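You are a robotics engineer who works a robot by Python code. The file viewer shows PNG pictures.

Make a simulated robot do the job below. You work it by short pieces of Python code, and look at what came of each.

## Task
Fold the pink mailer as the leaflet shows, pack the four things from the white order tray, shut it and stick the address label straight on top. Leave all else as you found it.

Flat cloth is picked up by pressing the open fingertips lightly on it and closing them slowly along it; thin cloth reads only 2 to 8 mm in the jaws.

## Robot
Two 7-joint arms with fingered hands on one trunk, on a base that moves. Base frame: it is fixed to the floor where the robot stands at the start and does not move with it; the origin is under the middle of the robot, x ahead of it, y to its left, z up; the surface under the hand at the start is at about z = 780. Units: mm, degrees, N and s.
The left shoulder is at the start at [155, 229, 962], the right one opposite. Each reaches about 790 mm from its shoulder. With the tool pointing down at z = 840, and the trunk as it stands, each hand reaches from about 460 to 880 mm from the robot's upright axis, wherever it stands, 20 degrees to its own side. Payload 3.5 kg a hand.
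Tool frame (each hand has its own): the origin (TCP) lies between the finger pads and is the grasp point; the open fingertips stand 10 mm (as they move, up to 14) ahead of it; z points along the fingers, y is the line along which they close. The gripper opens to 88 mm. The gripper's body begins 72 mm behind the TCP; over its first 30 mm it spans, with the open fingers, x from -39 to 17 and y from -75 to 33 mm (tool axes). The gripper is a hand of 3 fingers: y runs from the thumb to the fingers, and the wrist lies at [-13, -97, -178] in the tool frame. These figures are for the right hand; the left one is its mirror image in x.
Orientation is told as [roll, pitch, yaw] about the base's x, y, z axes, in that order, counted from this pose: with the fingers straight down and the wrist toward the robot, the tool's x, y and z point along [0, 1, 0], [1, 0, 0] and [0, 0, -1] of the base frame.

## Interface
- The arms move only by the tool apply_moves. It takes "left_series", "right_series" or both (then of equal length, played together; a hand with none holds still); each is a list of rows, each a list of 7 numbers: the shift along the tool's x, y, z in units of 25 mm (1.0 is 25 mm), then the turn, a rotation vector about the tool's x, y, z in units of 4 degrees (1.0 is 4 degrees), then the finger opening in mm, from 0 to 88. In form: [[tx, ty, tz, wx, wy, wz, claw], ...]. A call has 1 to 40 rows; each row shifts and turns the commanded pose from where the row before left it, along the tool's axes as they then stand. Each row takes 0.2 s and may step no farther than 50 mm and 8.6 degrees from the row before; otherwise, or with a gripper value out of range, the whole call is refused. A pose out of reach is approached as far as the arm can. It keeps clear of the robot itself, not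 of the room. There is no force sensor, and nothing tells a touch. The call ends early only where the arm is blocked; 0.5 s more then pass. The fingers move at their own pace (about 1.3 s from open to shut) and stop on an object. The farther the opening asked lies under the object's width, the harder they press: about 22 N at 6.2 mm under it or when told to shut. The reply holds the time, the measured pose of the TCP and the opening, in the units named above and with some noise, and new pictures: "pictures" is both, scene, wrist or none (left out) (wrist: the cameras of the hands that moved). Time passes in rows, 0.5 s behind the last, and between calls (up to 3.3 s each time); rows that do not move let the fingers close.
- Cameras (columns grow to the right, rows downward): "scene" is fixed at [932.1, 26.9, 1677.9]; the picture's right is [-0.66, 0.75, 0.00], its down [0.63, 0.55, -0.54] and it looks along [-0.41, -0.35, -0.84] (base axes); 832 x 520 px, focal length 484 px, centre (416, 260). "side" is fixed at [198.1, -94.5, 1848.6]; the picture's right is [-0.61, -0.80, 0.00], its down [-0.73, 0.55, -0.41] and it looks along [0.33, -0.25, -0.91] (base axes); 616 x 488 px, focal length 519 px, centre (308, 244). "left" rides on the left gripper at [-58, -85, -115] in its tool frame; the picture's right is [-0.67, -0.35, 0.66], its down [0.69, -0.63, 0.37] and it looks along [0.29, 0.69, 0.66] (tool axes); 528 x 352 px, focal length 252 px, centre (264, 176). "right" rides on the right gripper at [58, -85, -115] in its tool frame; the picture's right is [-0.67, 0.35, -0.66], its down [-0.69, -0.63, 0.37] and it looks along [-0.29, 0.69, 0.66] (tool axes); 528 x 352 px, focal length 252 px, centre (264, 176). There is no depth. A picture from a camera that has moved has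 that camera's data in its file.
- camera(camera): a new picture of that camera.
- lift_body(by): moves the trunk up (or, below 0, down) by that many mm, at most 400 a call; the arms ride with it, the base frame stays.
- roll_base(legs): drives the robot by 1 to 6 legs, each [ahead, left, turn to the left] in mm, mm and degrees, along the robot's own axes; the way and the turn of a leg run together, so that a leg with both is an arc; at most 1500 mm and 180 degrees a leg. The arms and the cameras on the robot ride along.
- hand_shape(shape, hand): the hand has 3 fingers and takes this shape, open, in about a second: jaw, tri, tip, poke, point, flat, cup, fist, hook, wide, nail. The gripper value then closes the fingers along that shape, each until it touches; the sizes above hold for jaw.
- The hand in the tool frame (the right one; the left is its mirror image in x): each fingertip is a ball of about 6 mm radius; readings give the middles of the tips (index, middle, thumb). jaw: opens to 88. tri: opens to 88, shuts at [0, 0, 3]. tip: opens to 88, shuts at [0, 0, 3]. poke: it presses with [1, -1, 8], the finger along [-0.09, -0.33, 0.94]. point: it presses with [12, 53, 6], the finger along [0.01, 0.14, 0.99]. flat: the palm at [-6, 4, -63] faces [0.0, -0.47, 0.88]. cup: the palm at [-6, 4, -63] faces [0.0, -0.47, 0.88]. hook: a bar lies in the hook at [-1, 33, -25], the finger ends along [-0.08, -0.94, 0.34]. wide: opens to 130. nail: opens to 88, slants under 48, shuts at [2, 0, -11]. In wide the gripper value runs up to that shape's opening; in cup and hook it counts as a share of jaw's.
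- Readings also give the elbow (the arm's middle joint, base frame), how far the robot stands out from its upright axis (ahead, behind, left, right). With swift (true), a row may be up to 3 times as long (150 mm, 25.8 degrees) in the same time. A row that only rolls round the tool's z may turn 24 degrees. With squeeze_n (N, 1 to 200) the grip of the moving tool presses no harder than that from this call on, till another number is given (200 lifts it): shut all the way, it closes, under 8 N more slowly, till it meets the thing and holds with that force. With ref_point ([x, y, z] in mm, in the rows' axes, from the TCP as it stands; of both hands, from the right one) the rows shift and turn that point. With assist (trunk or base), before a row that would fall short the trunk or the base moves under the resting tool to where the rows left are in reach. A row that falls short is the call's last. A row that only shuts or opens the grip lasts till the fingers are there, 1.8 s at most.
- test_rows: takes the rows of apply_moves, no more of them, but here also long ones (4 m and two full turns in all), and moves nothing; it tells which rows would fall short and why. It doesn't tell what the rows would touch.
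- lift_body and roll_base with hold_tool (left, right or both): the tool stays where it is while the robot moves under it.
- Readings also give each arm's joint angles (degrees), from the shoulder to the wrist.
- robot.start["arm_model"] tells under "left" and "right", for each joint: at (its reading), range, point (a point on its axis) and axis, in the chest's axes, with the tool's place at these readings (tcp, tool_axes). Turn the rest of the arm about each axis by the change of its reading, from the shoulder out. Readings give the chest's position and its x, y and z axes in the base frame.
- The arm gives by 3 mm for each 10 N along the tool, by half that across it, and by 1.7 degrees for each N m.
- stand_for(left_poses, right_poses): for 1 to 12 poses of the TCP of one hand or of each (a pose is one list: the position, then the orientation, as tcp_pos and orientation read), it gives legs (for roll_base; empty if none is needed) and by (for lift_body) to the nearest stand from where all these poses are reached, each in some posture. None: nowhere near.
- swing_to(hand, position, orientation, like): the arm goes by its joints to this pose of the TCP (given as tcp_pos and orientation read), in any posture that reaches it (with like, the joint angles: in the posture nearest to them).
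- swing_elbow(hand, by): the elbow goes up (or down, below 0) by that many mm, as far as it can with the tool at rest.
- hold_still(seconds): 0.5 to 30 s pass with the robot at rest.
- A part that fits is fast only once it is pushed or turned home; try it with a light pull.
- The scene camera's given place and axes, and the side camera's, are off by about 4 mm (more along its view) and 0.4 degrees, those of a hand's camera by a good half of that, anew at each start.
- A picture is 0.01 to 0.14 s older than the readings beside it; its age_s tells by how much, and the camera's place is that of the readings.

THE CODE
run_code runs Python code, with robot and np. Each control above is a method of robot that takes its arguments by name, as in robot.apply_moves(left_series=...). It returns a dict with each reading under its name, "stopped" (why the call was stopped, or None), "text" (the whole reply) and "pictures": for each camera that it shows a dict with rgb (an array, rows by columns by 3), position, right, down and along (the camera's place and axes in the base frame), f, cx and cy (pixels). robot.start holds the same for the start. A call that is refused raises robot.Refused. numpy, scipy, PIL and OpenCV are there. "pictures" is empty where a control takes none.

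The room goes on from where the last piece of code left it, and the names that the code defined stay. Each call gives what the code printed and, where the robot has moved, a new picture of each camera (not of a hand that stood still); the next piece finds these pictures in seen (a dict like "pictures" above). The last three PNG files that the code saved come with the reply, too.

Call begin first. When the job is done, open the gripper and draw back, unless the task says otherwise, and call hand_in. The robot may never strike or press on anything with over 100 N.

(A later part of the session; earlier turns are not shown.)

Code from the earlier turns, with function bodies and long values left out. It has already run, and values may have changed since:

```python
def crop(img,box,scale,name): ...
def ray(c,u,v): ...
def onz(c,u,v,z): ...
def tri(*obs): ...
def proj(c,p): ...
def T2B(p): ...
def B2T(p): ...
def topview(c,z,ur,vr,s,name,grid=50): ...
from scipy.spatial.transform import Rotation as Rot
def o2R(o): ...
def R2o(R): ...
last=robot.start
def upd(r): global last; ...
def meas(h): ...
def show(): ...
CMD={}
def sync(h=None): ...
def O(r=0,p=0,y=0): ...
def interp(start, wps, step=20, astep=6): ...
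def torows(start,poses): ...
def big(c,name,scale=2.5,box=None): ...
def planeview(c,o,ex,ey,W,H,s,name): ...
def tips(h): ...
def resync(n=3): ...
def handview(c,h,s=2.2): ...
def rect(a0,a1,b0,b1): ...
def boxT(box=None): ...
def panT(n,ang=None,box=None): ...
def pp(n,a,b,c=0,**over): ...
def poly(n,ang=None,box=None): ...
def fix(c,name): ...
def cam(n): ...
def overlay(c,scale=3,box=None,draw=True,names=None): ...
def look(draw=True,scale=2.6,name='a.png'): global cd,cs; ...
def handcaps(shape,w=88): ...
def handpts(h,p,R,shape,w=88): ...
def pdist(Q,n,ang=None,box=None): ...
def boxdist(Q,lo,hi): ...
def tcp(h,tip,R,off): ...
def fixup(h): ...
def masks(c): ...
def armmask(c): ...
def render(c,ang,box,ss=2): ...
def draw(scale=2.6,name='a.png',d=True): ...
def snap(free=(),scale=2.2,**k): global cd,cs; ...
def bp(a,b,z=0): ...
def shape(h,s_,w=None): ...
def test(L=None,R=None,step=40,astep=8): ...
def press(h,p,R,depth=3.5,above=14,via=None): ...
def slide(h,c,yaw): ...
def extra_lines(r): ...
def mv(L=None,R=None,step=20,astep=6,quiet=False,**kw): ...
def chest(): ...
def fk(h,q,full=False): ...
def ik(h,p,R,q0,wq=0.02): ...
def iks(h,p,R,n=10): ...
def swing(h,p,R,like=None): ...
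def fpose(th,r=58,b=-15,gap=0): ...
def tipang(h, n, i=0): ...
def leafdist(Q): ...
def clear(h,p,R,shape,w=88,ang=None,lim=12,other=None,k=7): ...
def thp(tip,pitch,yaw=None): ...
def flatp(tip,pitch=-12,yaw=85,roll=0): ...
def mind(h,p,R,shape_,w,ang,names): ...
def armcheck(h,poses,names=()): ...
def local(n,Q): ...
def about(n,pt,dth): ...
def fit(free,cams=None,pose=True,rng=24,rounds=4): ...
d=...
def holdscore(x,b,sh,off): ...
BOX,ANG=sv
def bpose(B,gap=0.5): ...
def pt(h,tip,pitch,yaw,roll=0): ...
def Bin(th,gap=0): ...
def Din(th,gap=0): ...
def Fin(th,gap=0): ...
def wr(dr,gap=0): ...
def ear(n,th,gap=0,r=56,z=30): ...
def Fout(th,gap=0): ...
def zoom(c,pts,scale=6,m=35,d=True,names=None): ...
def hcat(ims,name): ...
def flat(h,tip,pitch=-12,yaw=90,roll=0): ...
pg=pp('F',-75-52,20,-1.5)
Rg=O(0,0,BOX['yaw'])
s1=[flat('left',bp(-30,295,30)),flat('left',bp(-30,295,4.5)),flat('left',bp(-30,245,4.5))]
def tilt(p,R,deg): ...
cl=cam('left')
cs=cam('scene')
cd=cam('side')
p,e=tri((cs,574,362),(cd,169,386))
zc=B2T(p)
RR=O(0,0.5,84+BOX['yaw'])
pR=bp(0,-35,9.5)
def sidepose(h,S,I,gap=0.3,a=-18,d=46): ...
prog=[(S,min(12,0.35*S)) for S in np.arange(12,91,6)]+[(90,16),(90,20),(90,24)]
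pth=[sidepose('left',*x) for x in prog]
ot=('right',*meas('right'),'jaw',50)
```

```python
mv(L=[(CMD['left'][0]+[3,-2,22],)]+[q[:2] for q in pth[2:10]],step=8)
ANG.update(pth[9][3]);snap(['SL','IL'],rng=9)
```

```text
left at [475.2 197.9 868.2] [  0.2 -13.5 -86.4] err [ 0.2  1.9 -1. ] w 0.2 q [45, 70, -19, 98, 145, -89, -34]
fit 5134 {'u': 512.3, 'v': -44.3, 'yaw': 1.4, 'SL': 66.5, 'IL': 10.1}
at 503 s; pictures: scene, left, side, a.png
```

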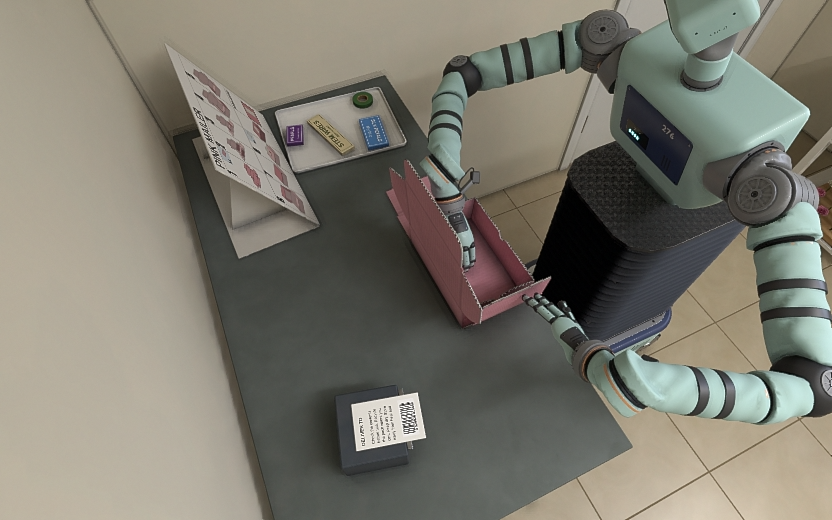

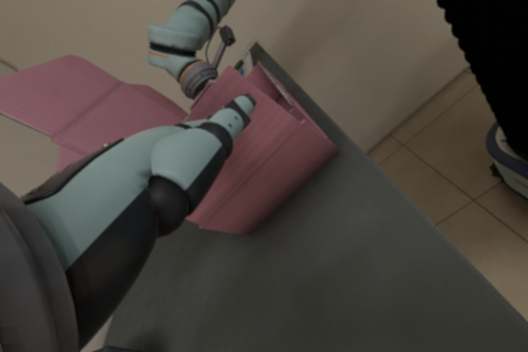

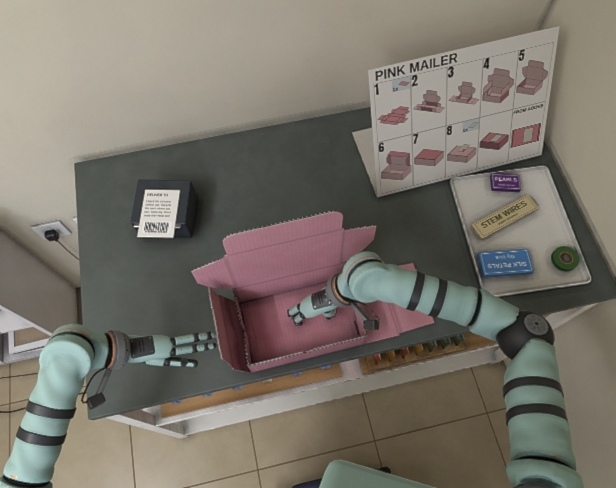

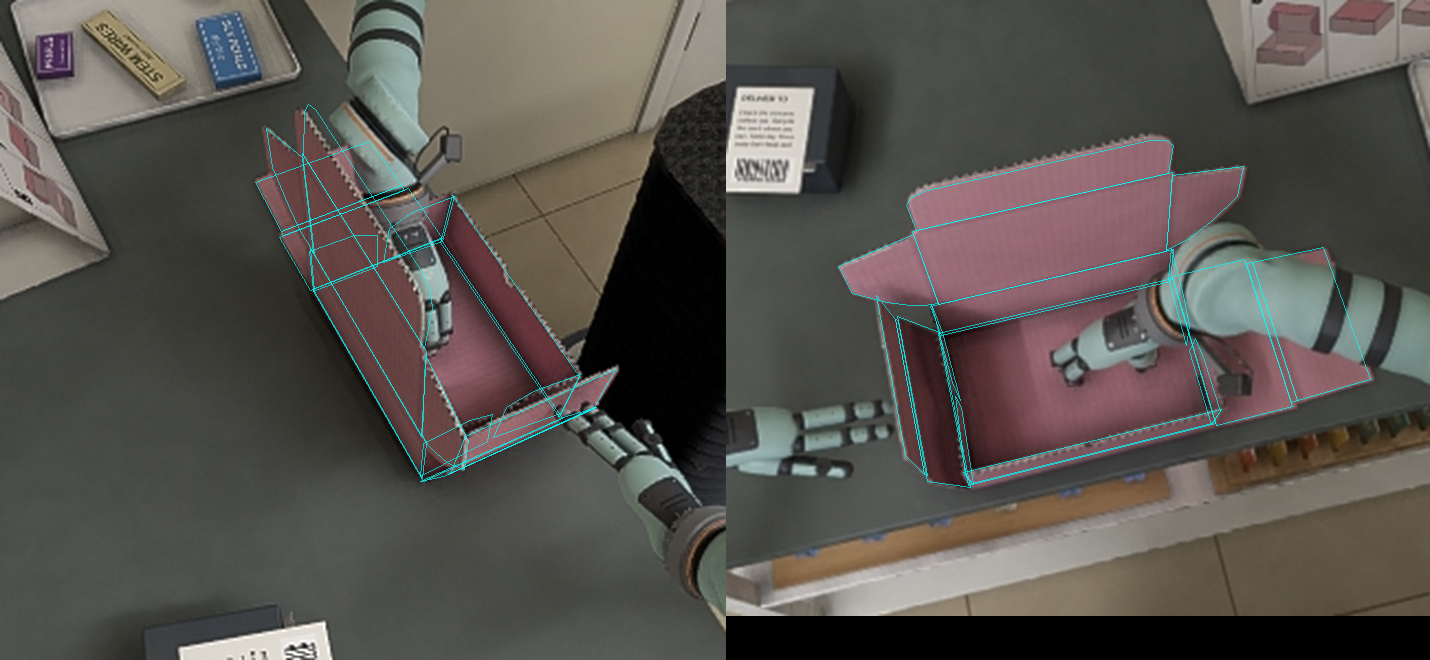

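```python
pth=[sidepose('left',*x) for x in prog[10:]]
mv(L=[q[:2] for q in pth],step=8)
upd(robot.hold_still(seconds=8))
ANG.update(pth[-1][3]);snap(['IL'],rng=6,scale=2.6);overlay(cam('right'),2).save('b.png')
```

```text
left at [478.5 130.2 878.1] [  0.   -4.2 -86.4] err [ 0.8  2.5 -0.5] w 0.2 q [59, 66, -31, 104, 132, -88, -17]
fit 4984 {'u': 512.3, 'v': -44.7, 'yaw': 1.4, 'IL': 19.0}
at 514 s; pictures: scene, left, side, a.png, b.png
```

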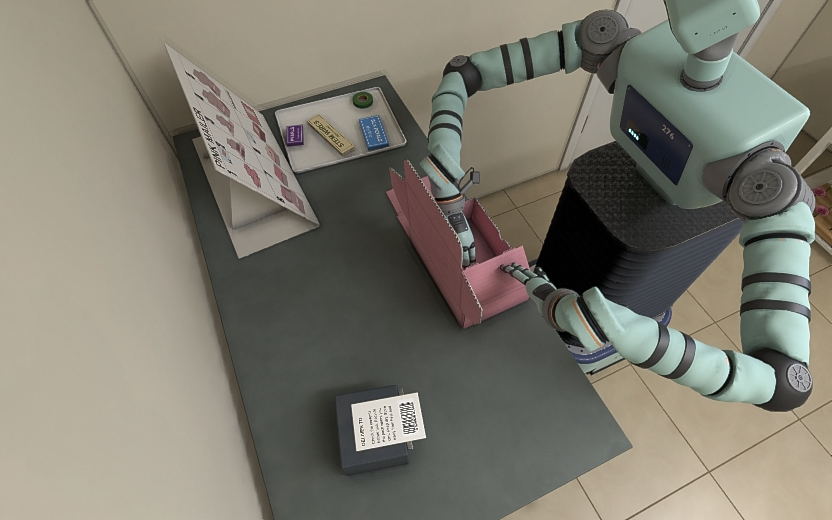

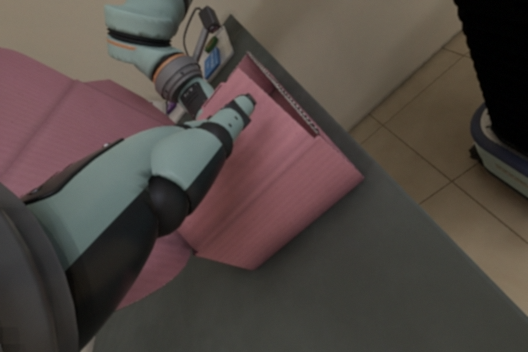

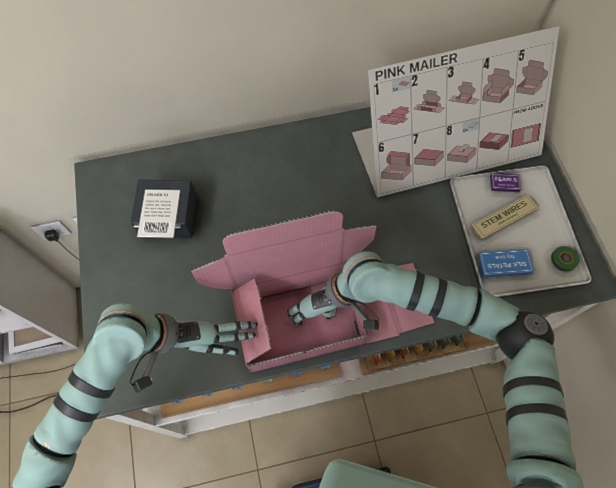

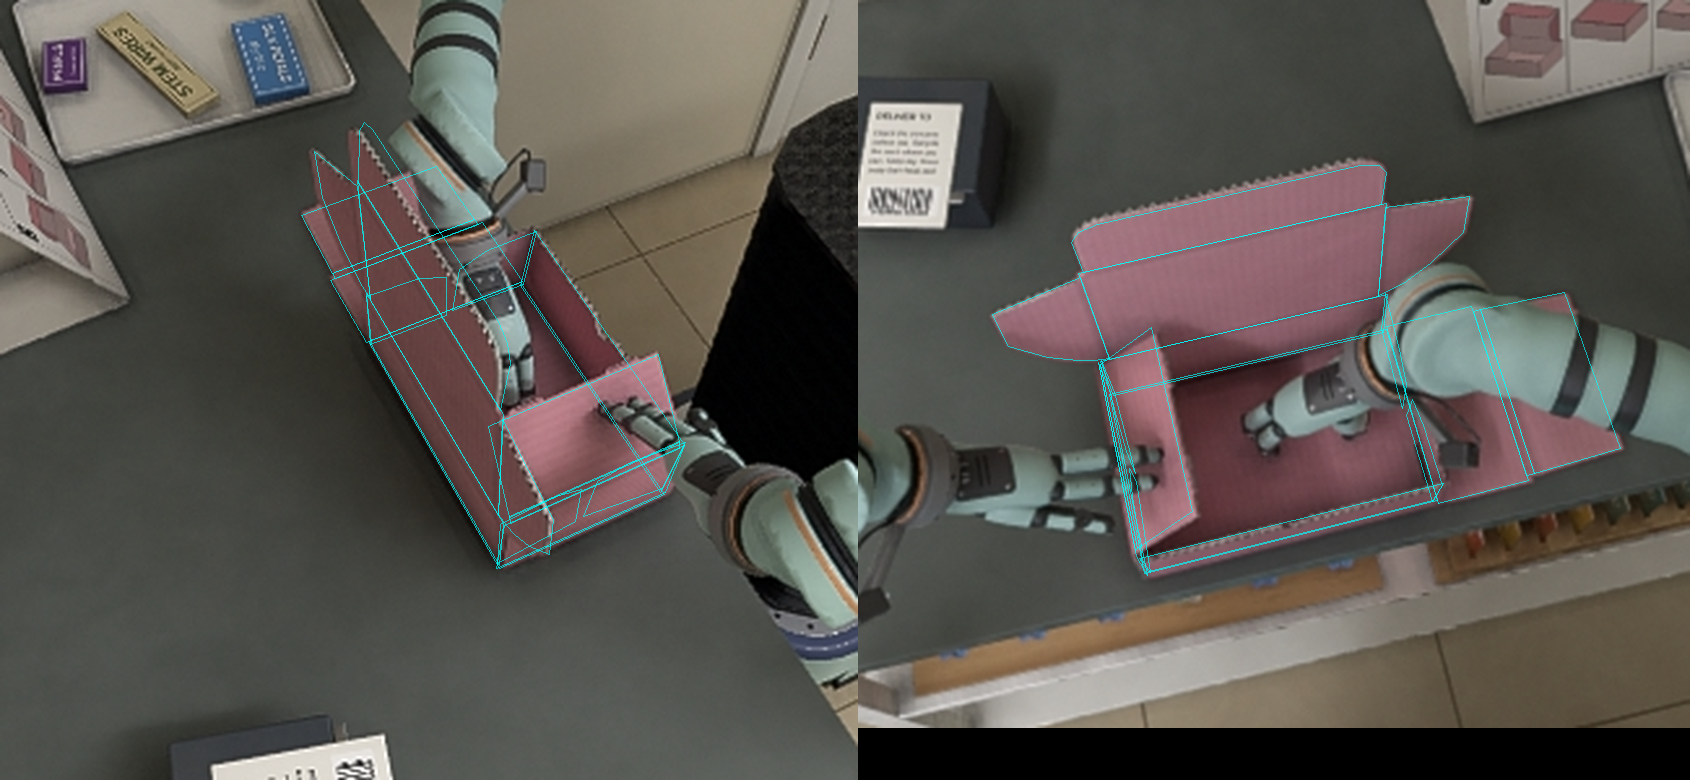

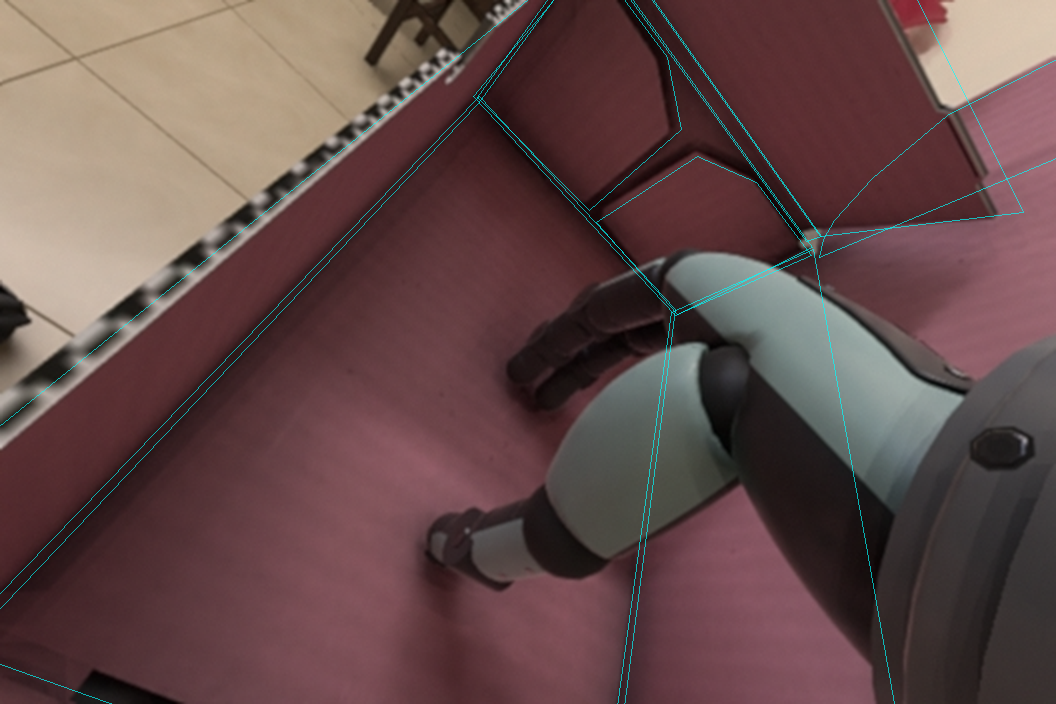

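```python
def sidepose(h,S,I,gap=0.3,a=-15,d=48):
    x='L' if h=='left' else 'R';s_=1 if h=='left' else -1;ang={'S'+x:S,'P'+x:I,'I'+x:I}
    pitch=np.interp(S+2*I,[10,60,120,150,180,215],[-13,-16,-10,0,4,14])
    for g in np.arange(50,5,-0.5):
        q=flat(h,pp('I'+x,a,s_*(200.3+d),-g,**ang),pitch,88)
        if mind(h,*q,'flat',88,ang,['S'+x,'P'+x,'I'+x])<gap: break
    return q[0],q[1],None,ang
pth=[sidepose('left',90,I) for I in np.arange(28,61,4)];ot=('right',*meas('right'),'jaw',50)
for q in pth[::2]: print(q[0].round(),clear('left',q[0],q[1],'flat',ang=q[3],lim=18,k=6,other=ot),round(mind('right',*meas('right'),'jaw',50,q[3],['IL'])))
if test(L=[q[:2] for q in pth]):
    mv(L=[q[:2] for q in pth],step=6)
    ANG.update(pth[-1][3]);snap([],rng=4,scale=2.6);overlay(cam('right'),2).save('b.png')
```

```text
[481. 122. 880.] IL/mid2:0.2 IL/idx2:8.2 IL/mid1:14.1 64
[481. 114. 873.] IL/mid2:0.2 IL/idx2:7.7 IL/mid1:13.7 47
[481. 109. 863.] IL/mid2:0.2 IL/idx2:6.8 IL/mid1:12.4 IL/idx1:17.9 37
[481. 108. 856.] IL/mid2:0.3 IL/idx2:5.8 IL/mid1:10.9 IL/idx1:15.5 35
[481. 110. 849.] IL/mid2:-0.0 IL/idx2:4.2 IL/mid1:8.5 IL/idx1:12.1 IL/thb2:13.4 PL/thb2:14.5 38
9 rows: ['every row is in reach']
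left at [481.9 110.6 850.6] [  0.2  12.  -86.5] err [0.9 0.8 1.3] w 0.2 q [70, 61, -44, 104, 123, -96, -4]
fit 4765 {'u': 512.3, 'v': -44.6, 'yaw': 1.4}
at 516 s; pictures: scene, left, side, a.png, b.png
```

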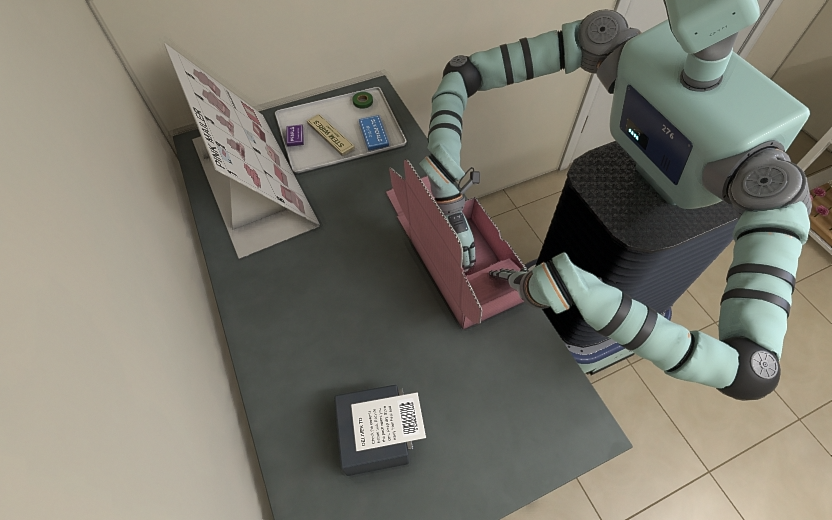

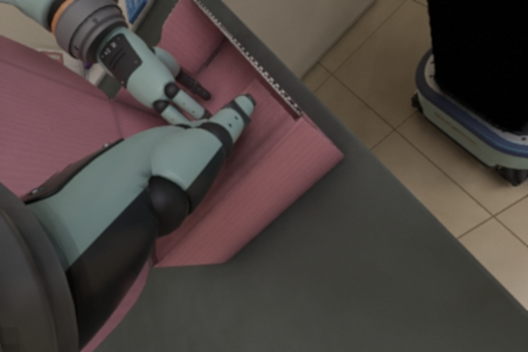

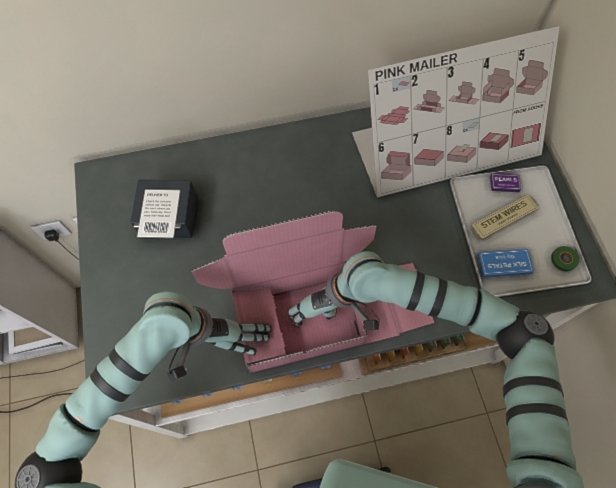

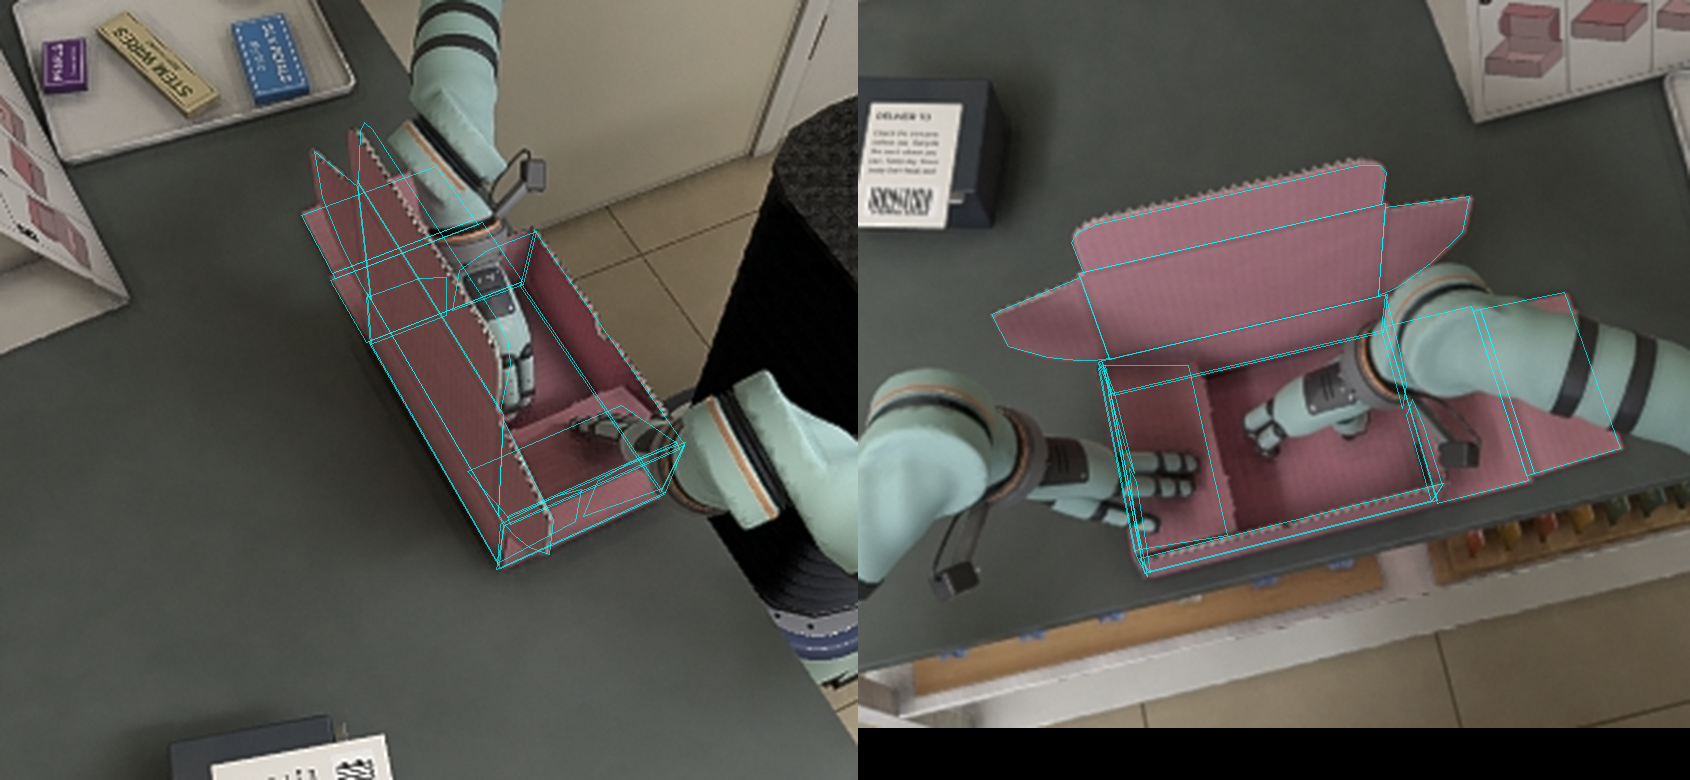

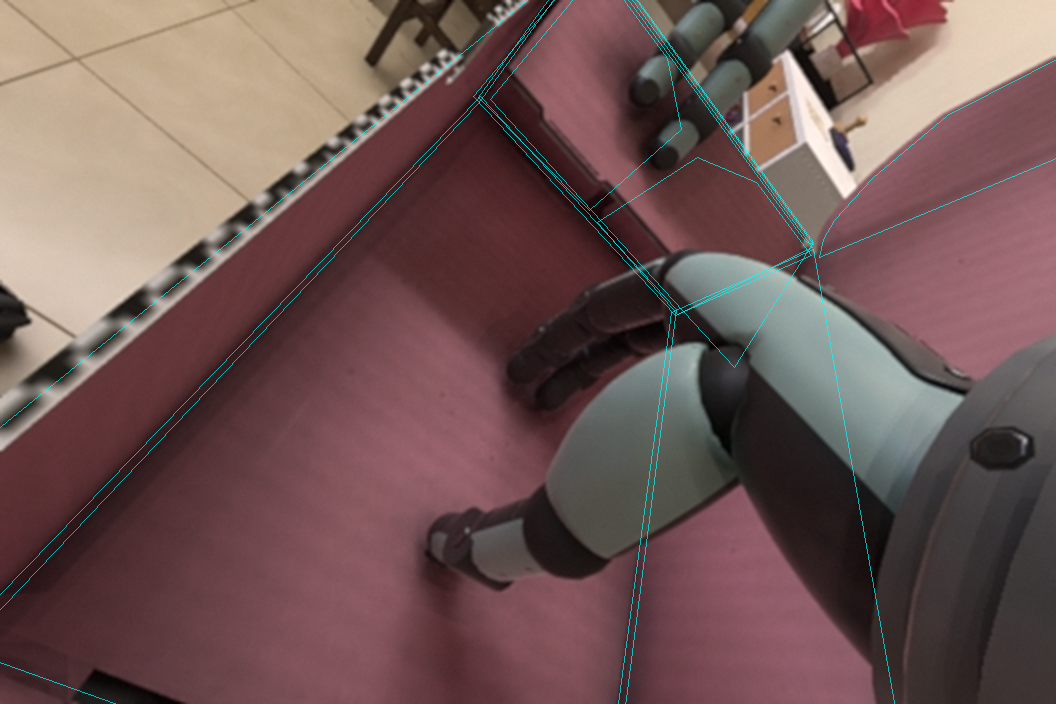

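```python
upd(robot.hold_still(seconds=12))
mv(L=[(CMD['left'][0]+[0,3,25],),(CMD['left'][0]+[0,25,75],O(0,0,-88))],step=6)
ANG.update(SL=84,PL=40,IL=40);snap(['SL','IL'],pose=False,rng=9,scale=2.6);cl=cam('left');overlay(cl,2).save('b.png')
```

```text
left at [481.2 138.2 924.1] [  0.3  -0.2 -87.8] err [ 0.1  3.4 -0.2] w 0.2 q [68, 69, -34, 103, 139, -95, -13]
fit 4783 {'SL': 65.6, 'IL': 47.0}
at 532 s; pictures: scene, left, side, a.png, b.png
```

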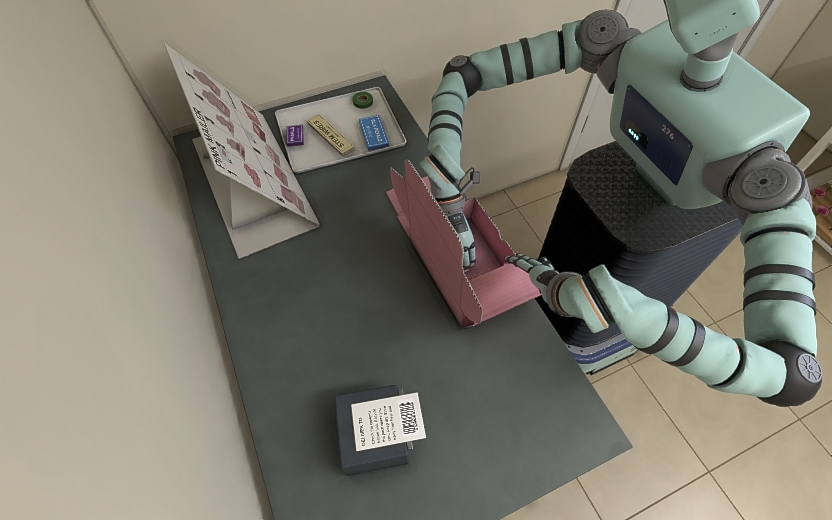

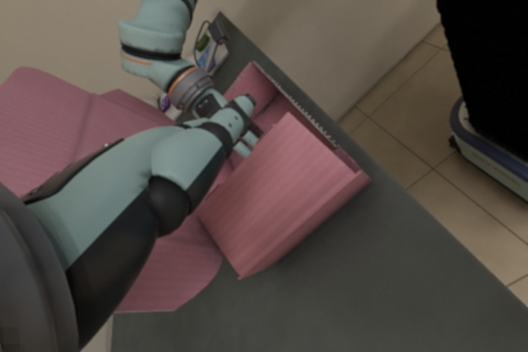

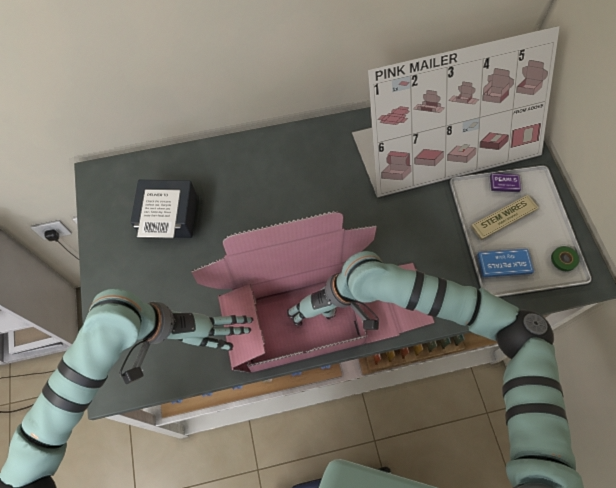

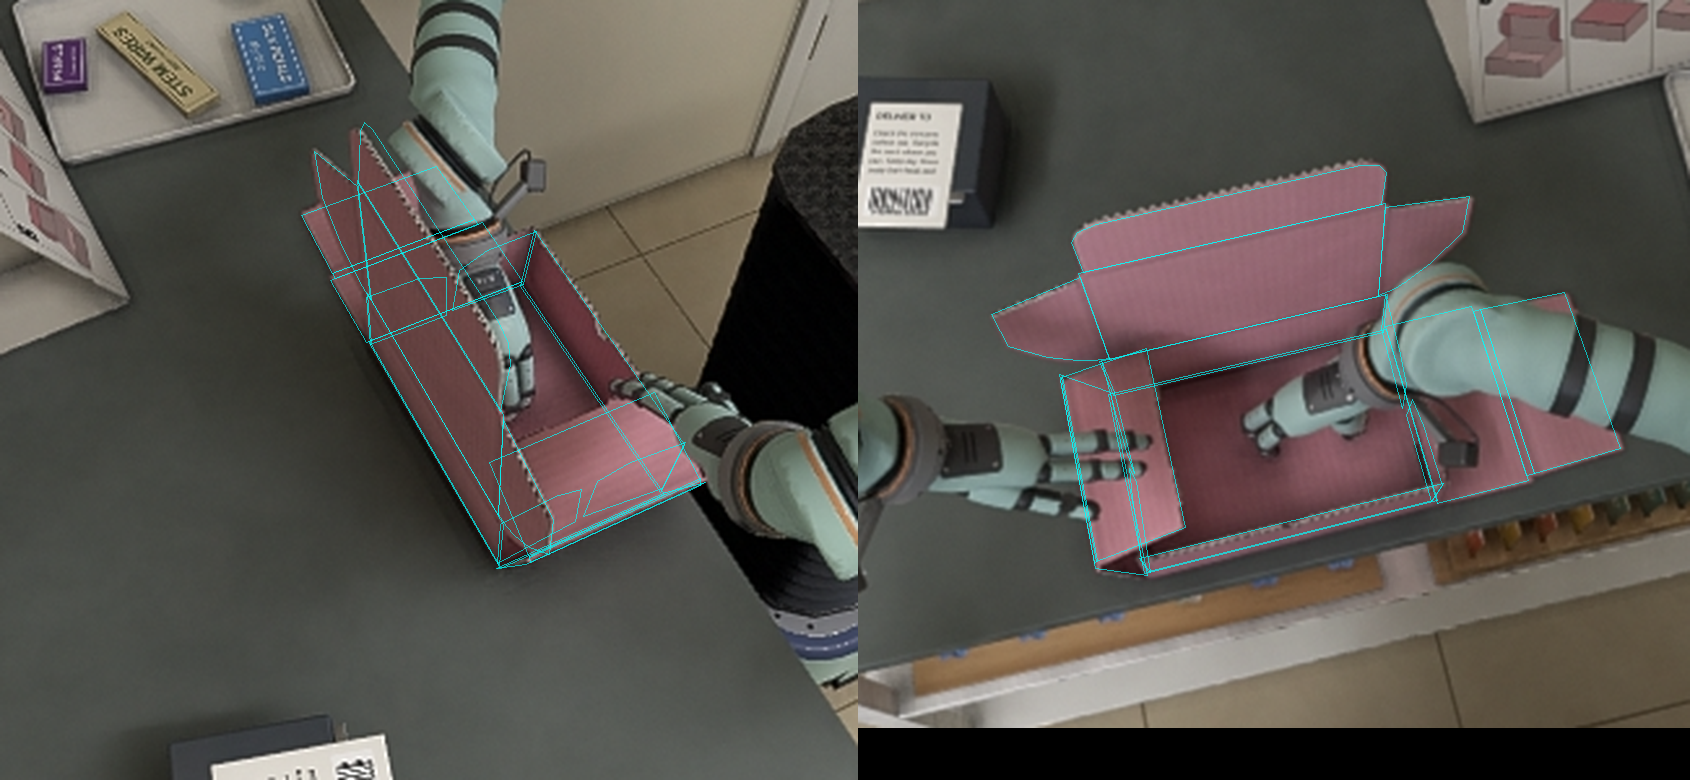

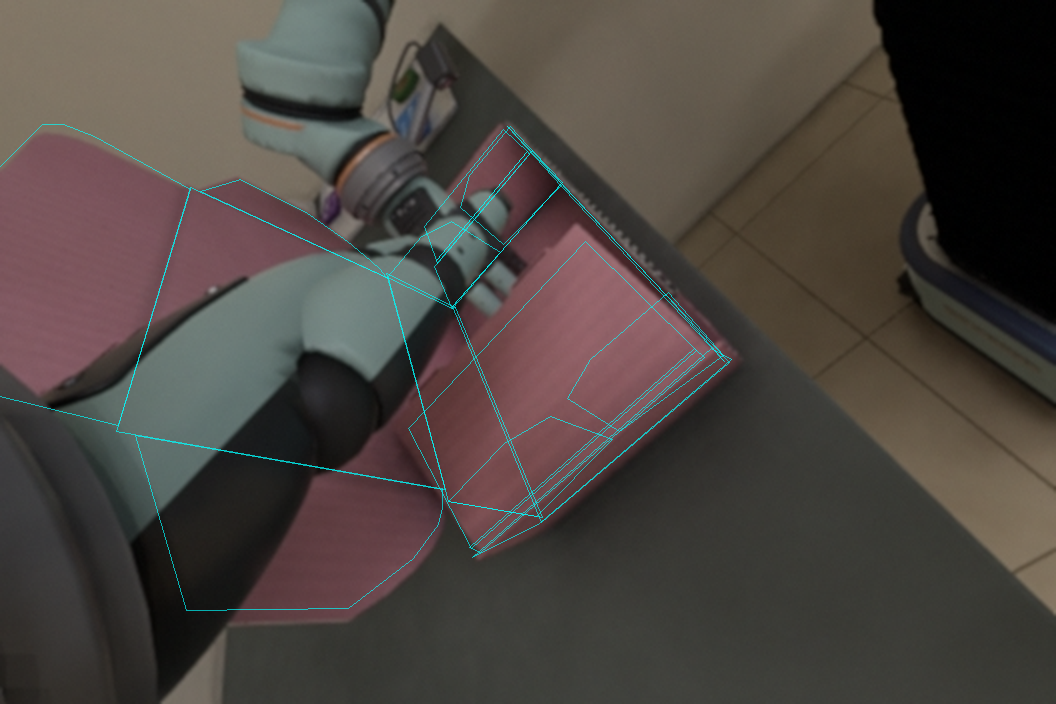

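```python
def jawroll(h,S,I,gap=0,a=-8):
    x='L' if h=='left' else 'R';s_=1 if h=='left' else -1;ang={'S'+x:S,'P'+x:I,'I'+x:I}
    rt=np.interp(I,[45,60,75,90],[55,50,40,30]);d=np.interp(I,[45,90],[47,47])
    th_=pp('S'+x,a,s_*(118.5+rt),-9.2-gap,**ang);fi=pp('I'+x,a,s_*(200.3+d),-9.2-gap,**ang)
    v=fi-th_;pitch=-np.degrees(np.arctan2(v[2],np.hypot(v[0],v[1])));R_=O(0,pitch,-s_*90+BOX['yaw'])
    return (th_+fi)/2-2.5*R_[:,2],R_,float(np.linalg.norm(v)-12.4),ang
ot=('right',*meas('right'),'jaw',50)
for S,I,g in[(66,45,10),(66,45,0),(78,45,0),(90,45,0),(90,55,0),(90,65,0),(90,75,0),(90,83,0),(90,90,0)]:
    q=jawroll('left',S,I,g);print(S,I,q[0].round(),R2o(q[1]).round(),round(q[2]),clear('left',q[0],q[1],'jaw',q[2],ang=q[3],lim=8,k=6,other=ot))
q0=jawroll('left',66,45,10);pre=[(q0[0]-55*q0[1][:,2]+[0,0,15],q0[1],q0[2]),q0[:3]]
s1=pre+[jawroll('left',S,I)[:3] for S,I in[(78,45),(90,45),(90,65),(90,90)]]
armcheck('left',[q[:2] for q in s1]);test(L=s1)
```

```text
66 45 [501.  91. 860.] [  0. -56. -89.] 69 
66 45 [501.  85. 857.] [  0. -53. -89.] 55 IL/mid2:-0.2 IL/idx2:0.2 SL/thb2:0.2 SL/thb1:6.4
78 45 [501.  69. 858.] [  0. -41. -89.] 55 IL/mid2:-0.2 IL/idx2:0.2 SL/thb2:0.2 SL/thb1:6.4
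90 45 [502.  53. 855.] [  0. -29. -89.] 55 IL/mid2:-0.2 IL/idx2:0.2 SL/thb2:0.2 SL/thb1:6.4 FeL/thb2:6.9
90 55 [502.  52. 845.] [  0. -17. -89.] 50 IL/mid2:-0.2 SL/thb2:-0.0 IL/idx2:0.2 SL/thb1:4.0 FeL/thb2:6.7 PL/thb1:7.7
90 65 [502.  54. 834.] [  0.  -7. -89.] 43 SL/thb2:-0.2 IL/mid2:-0.1 IL/idx2:0.2 SL/thb1:2.1 PL/thb1:6.2 FeL/thb2:6.5
90 75 [502.  59. 824.] [  0.  -0. -89.] 32 SL/thb2:-0.3 IL/mid2:-0.0 IL/idx2:0.2 SL/thb1:1.0 SL/thb0:2.8 PL/thb0:3.1
90 83 [502.  65. 817.] [ -0.   4. -89.] 21 SL/thb2:-0.4 IL/mid2:0.0 IL/idx2:0.2 SL/thb1:0.7 SL/thb0:1.3 PL/thb0:2.4
90 90 [501.  70. 813.] [ -0.   5. -89.] 10 SL/thb2:-0.4 IL/idx2:0.2 IL/mid2:0.2 FeL/idx2:0.4 BeL/mid2:1.0 SL/thb1:1.3
left keep worst (25, 'table', 1) elbow z [859, 833, 854, 875, 913, 928]
left mid worst (22, 'table', 1) elbow z [853, 824, 846, 875, 924, 949]
18 rows: ['every row is in reach']
at 532 s; pictures: scene, side
```

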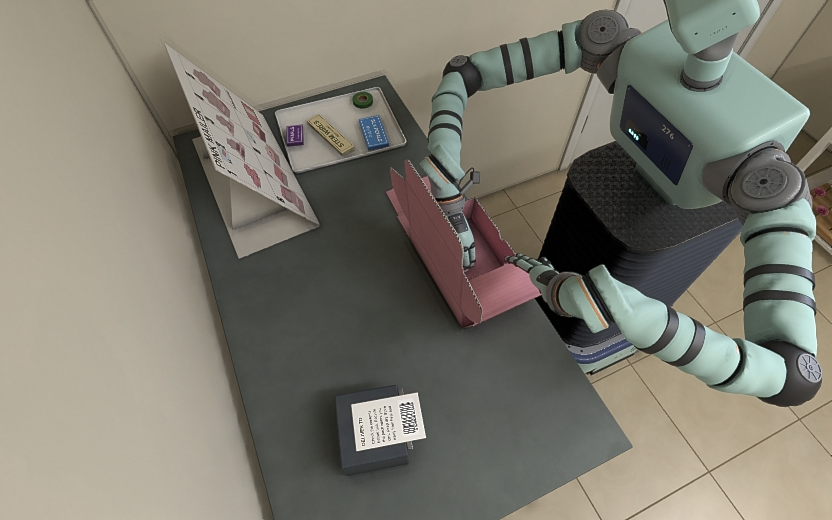

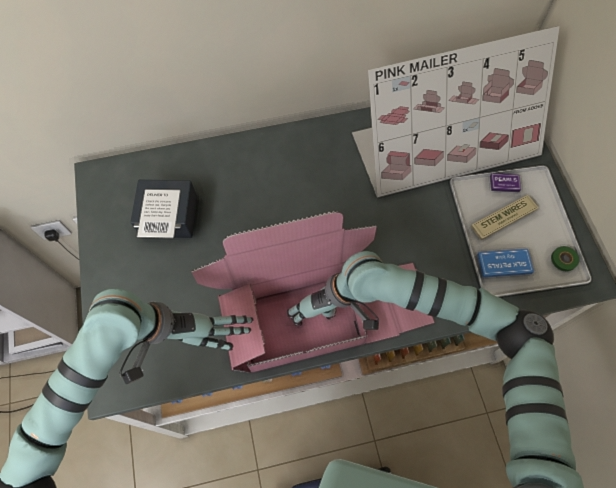

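```python
def jawin(h,S,I=45,gap=0,a=-8,w=55):
    x='L' if h=='left' else 'R';s_=1 if h=='left' else -1;ang={'S'+x:S,'P'+x:I,'I'+x:I}
    fi=pp('I'+x,a,s_*(200.3+47),-9.2-gap,**ang);R_=O(0,np.interp(S,[66,90],[-35,-29]),-s_*90+BOX['yaw'])
    return fi-R_@np.array([0,w/2+6.2,2.5]),R_,w,ang
for S in(66,74,82,90): q=jawin('left',S);print(S,clear('left',q[0],q[1],'jaw',55,ang=q[3],lim=12))
q0=jawin('left',66,gap=14)
mv(L=[(CMD['left'][0]+[10,20,10],)],quiet=True);shape('left','jaw',55)
mv(L=[(q0[0]+[0,25,30],q0[1]),q0[:3]],step=15);fixup('left');print(B2T(last['left_elbow']).round(),last['left_fingertips'])
mv(L=[jawin('left',S)[:3] for S in(66,72,78,84,90)],step=6)
mv(L=[jawroll('left',90,I)[:3]+(2,) for I in(52,58,64,70,75)],step=6);print(last['left_fingertips'])
ANG.update(SL=90,PL=75,IL=75);snap([],rng=4,scale=2.2);hcat([overlay(cam('right'),1.6,d) if 0 else overlay(cam('right'),2.5,(180,0,460,200),False),overlay(cam('left'),2,(130,40,500,330),False)],'b.png')
```

```text
66 IL/mid2:-0.3 IL/idx2:0.2 SL/thb2:6.7 PL/thb2:7.1 IL/idx1:11.8
74 IL/mid2:-0.3 IL/idx2:0.2 SL/thb2:5.1 PL/thb2:7.6 SL/thb1:10.0 PL/thb1:10.1 IL/idx1:11.4
82 IL/mid2:-0.3 IL/idx2:0.2 SL/thb2:2.8 SL/thb1:7.8 PL/thb1:8.3 PL/thb2:8.3 IL/idx1:10.9
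90 IL/mid2:-0.2 SL/thb2:-0.2 IL/idx2:0.2 SL/thb1:6.0 FeL/thb2:6.5 PL/thb1:9.1 PL/thb2:9.6
left at [499.3  97.9 877.3] [  0.3 -35.3 -88.8] err [-1.5  1.1 -0.7] w 55.2 q [47, 54, -19, 93, 147, -81, -42]
[243. 385. 909.] [[-4.6, 32.8, 2.9], [8.9, 34.5, 2.9], [0.4, -33.4, 2.9]]
left at [502.7  52.9 856.3] [  0.2 -29.  -88.8] err [0.8 0.2 1.4] w 55.2 q [52, 50, -26, 94, 136, -76, -37]
left at [502.5  60.7 826.7] [  0.    0.  -88.3] err [0.8 1.5 2.7] w 30.0 q [67, 54, -43, 97, 120, -85, -16]
[[-5.5, 18.0, 2.9], [8.7, 20.4, 3.0], [0.1, -20.8, 2.7]]
fit 4969 {'u': 511.3, 'v': -44.5, 'yaw': 1.4}
at 542 s; pictures: scene, left, side, a.png, b.png
```

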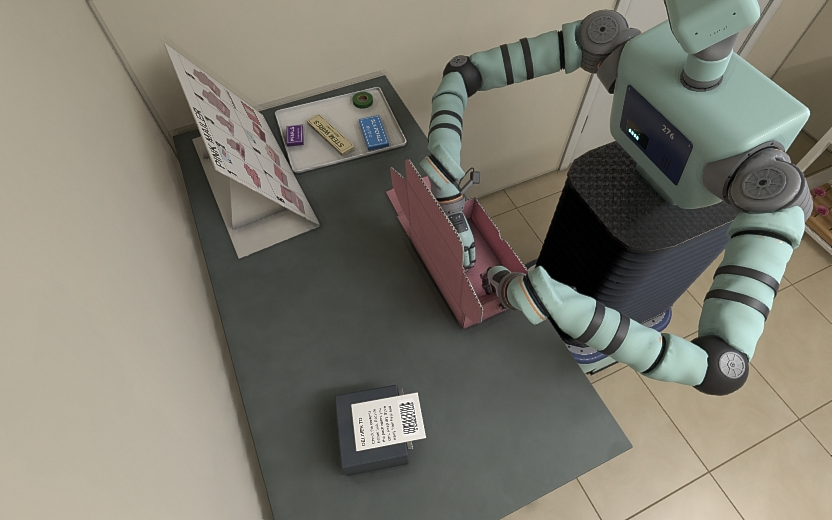

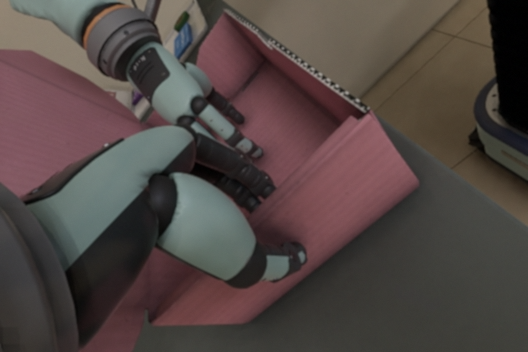

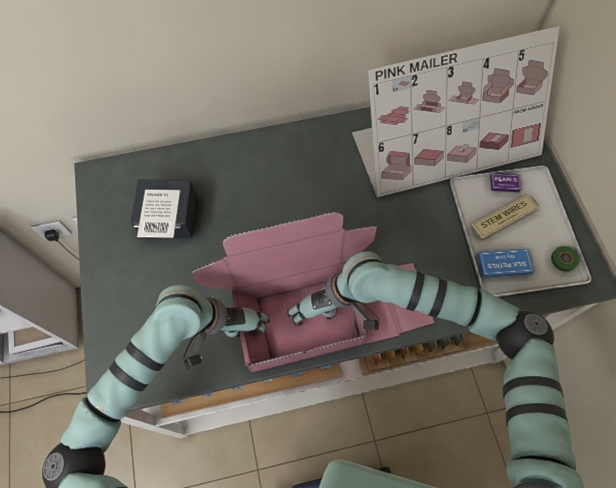

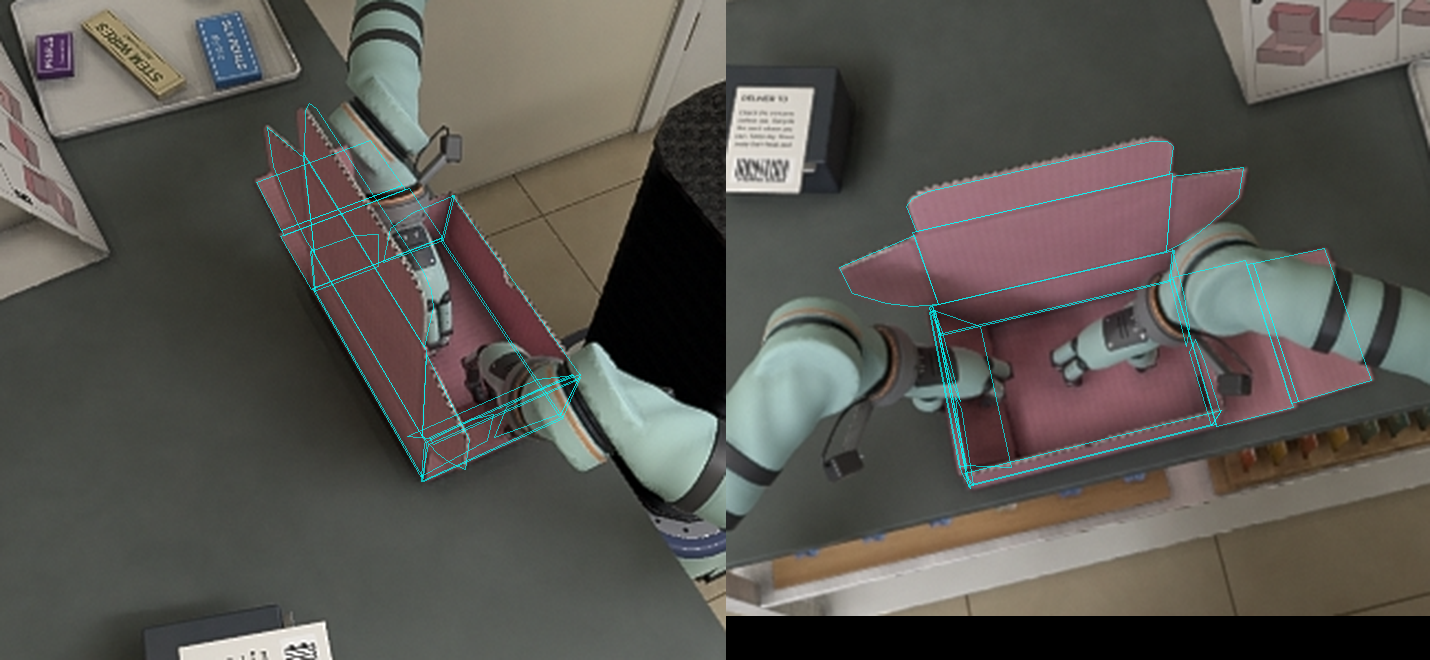

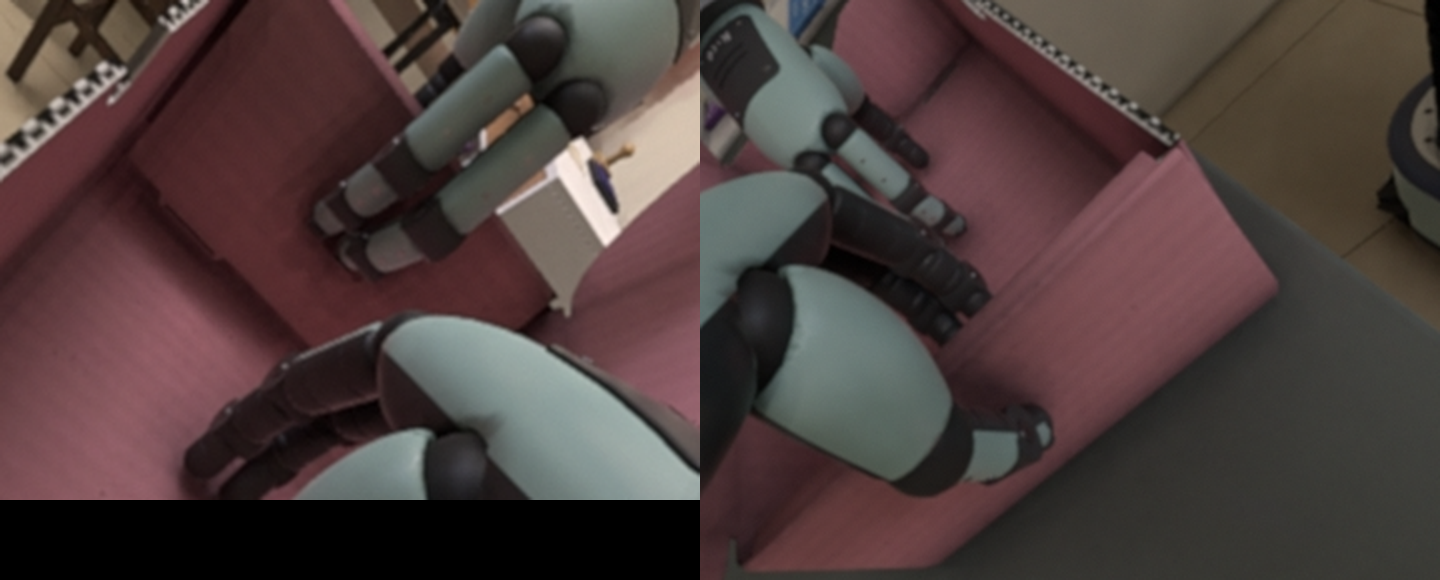

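```python
for I in(80,85,90):
    mv(L=[jawroll('left',90,I)[:3]+(2,)],step=6);print(last['left_fingertips'])
mv(L=[(None,None,0)]);print(last['left_fingertips'],local('base',tips('left')))
ANG.update(SL=90,PL=90,IL=90);hcat([overlay(cam('right'),2.5,(180,0,460,200),False),overlay(cam('left'),2,(130,40,500,330),False)],'b.png')
```

```text
left at [503.2  64.4 822.7] [  0.2   3.3 -88.6] err [2.5 1.7 3. ] w 24.0 q [68, 54, -45, 97, 119, -86, -14]
[[-5.3, 15.1, 2.2], [9.1, 16.1, 2.3], [1.1, -16.7, 2.7]]
left at [501.1  64.4 821.8] [  0.2   4.6 -88.6] err [ 0.5 -1.9  5.7] w 21.9 q [69, 54, -46, 97, 119, -87, -13]
[[-5.6, 13.9, 2.0], [9.4, 16.1, 2.7], [0.1, -14.9, 1.4]]
left at [503.4  68.4 819.6] [  0.1   4.3 -88.6] err [ 2.8 -1.9  6.5] w 22.1 q [68, 54, -45, 97, 119, -87, -14]
[[-5.6, 13.9, 2.0], [9.0, 15.1, 2.5], [1.0, -14.0, 1.2]]
left at [503.4  68.4 819.6] [  0.1   4.3 -88.5] err [ 2.8 -1.9  6.5] w 22.1 q [68, 54, -45, 97, 119, -87, -14]
[[-5.6, 13.9, 2.0], [9.0, 15.1, 2.5], [1.0, -14.0, 1.2]] [[-10.8  99.3  33.6]
 [  3.8  98.2  33. ]
 [ -4.3 127.1  36.5]]
at 545 s; pictures: scene, left, side, b.png
```

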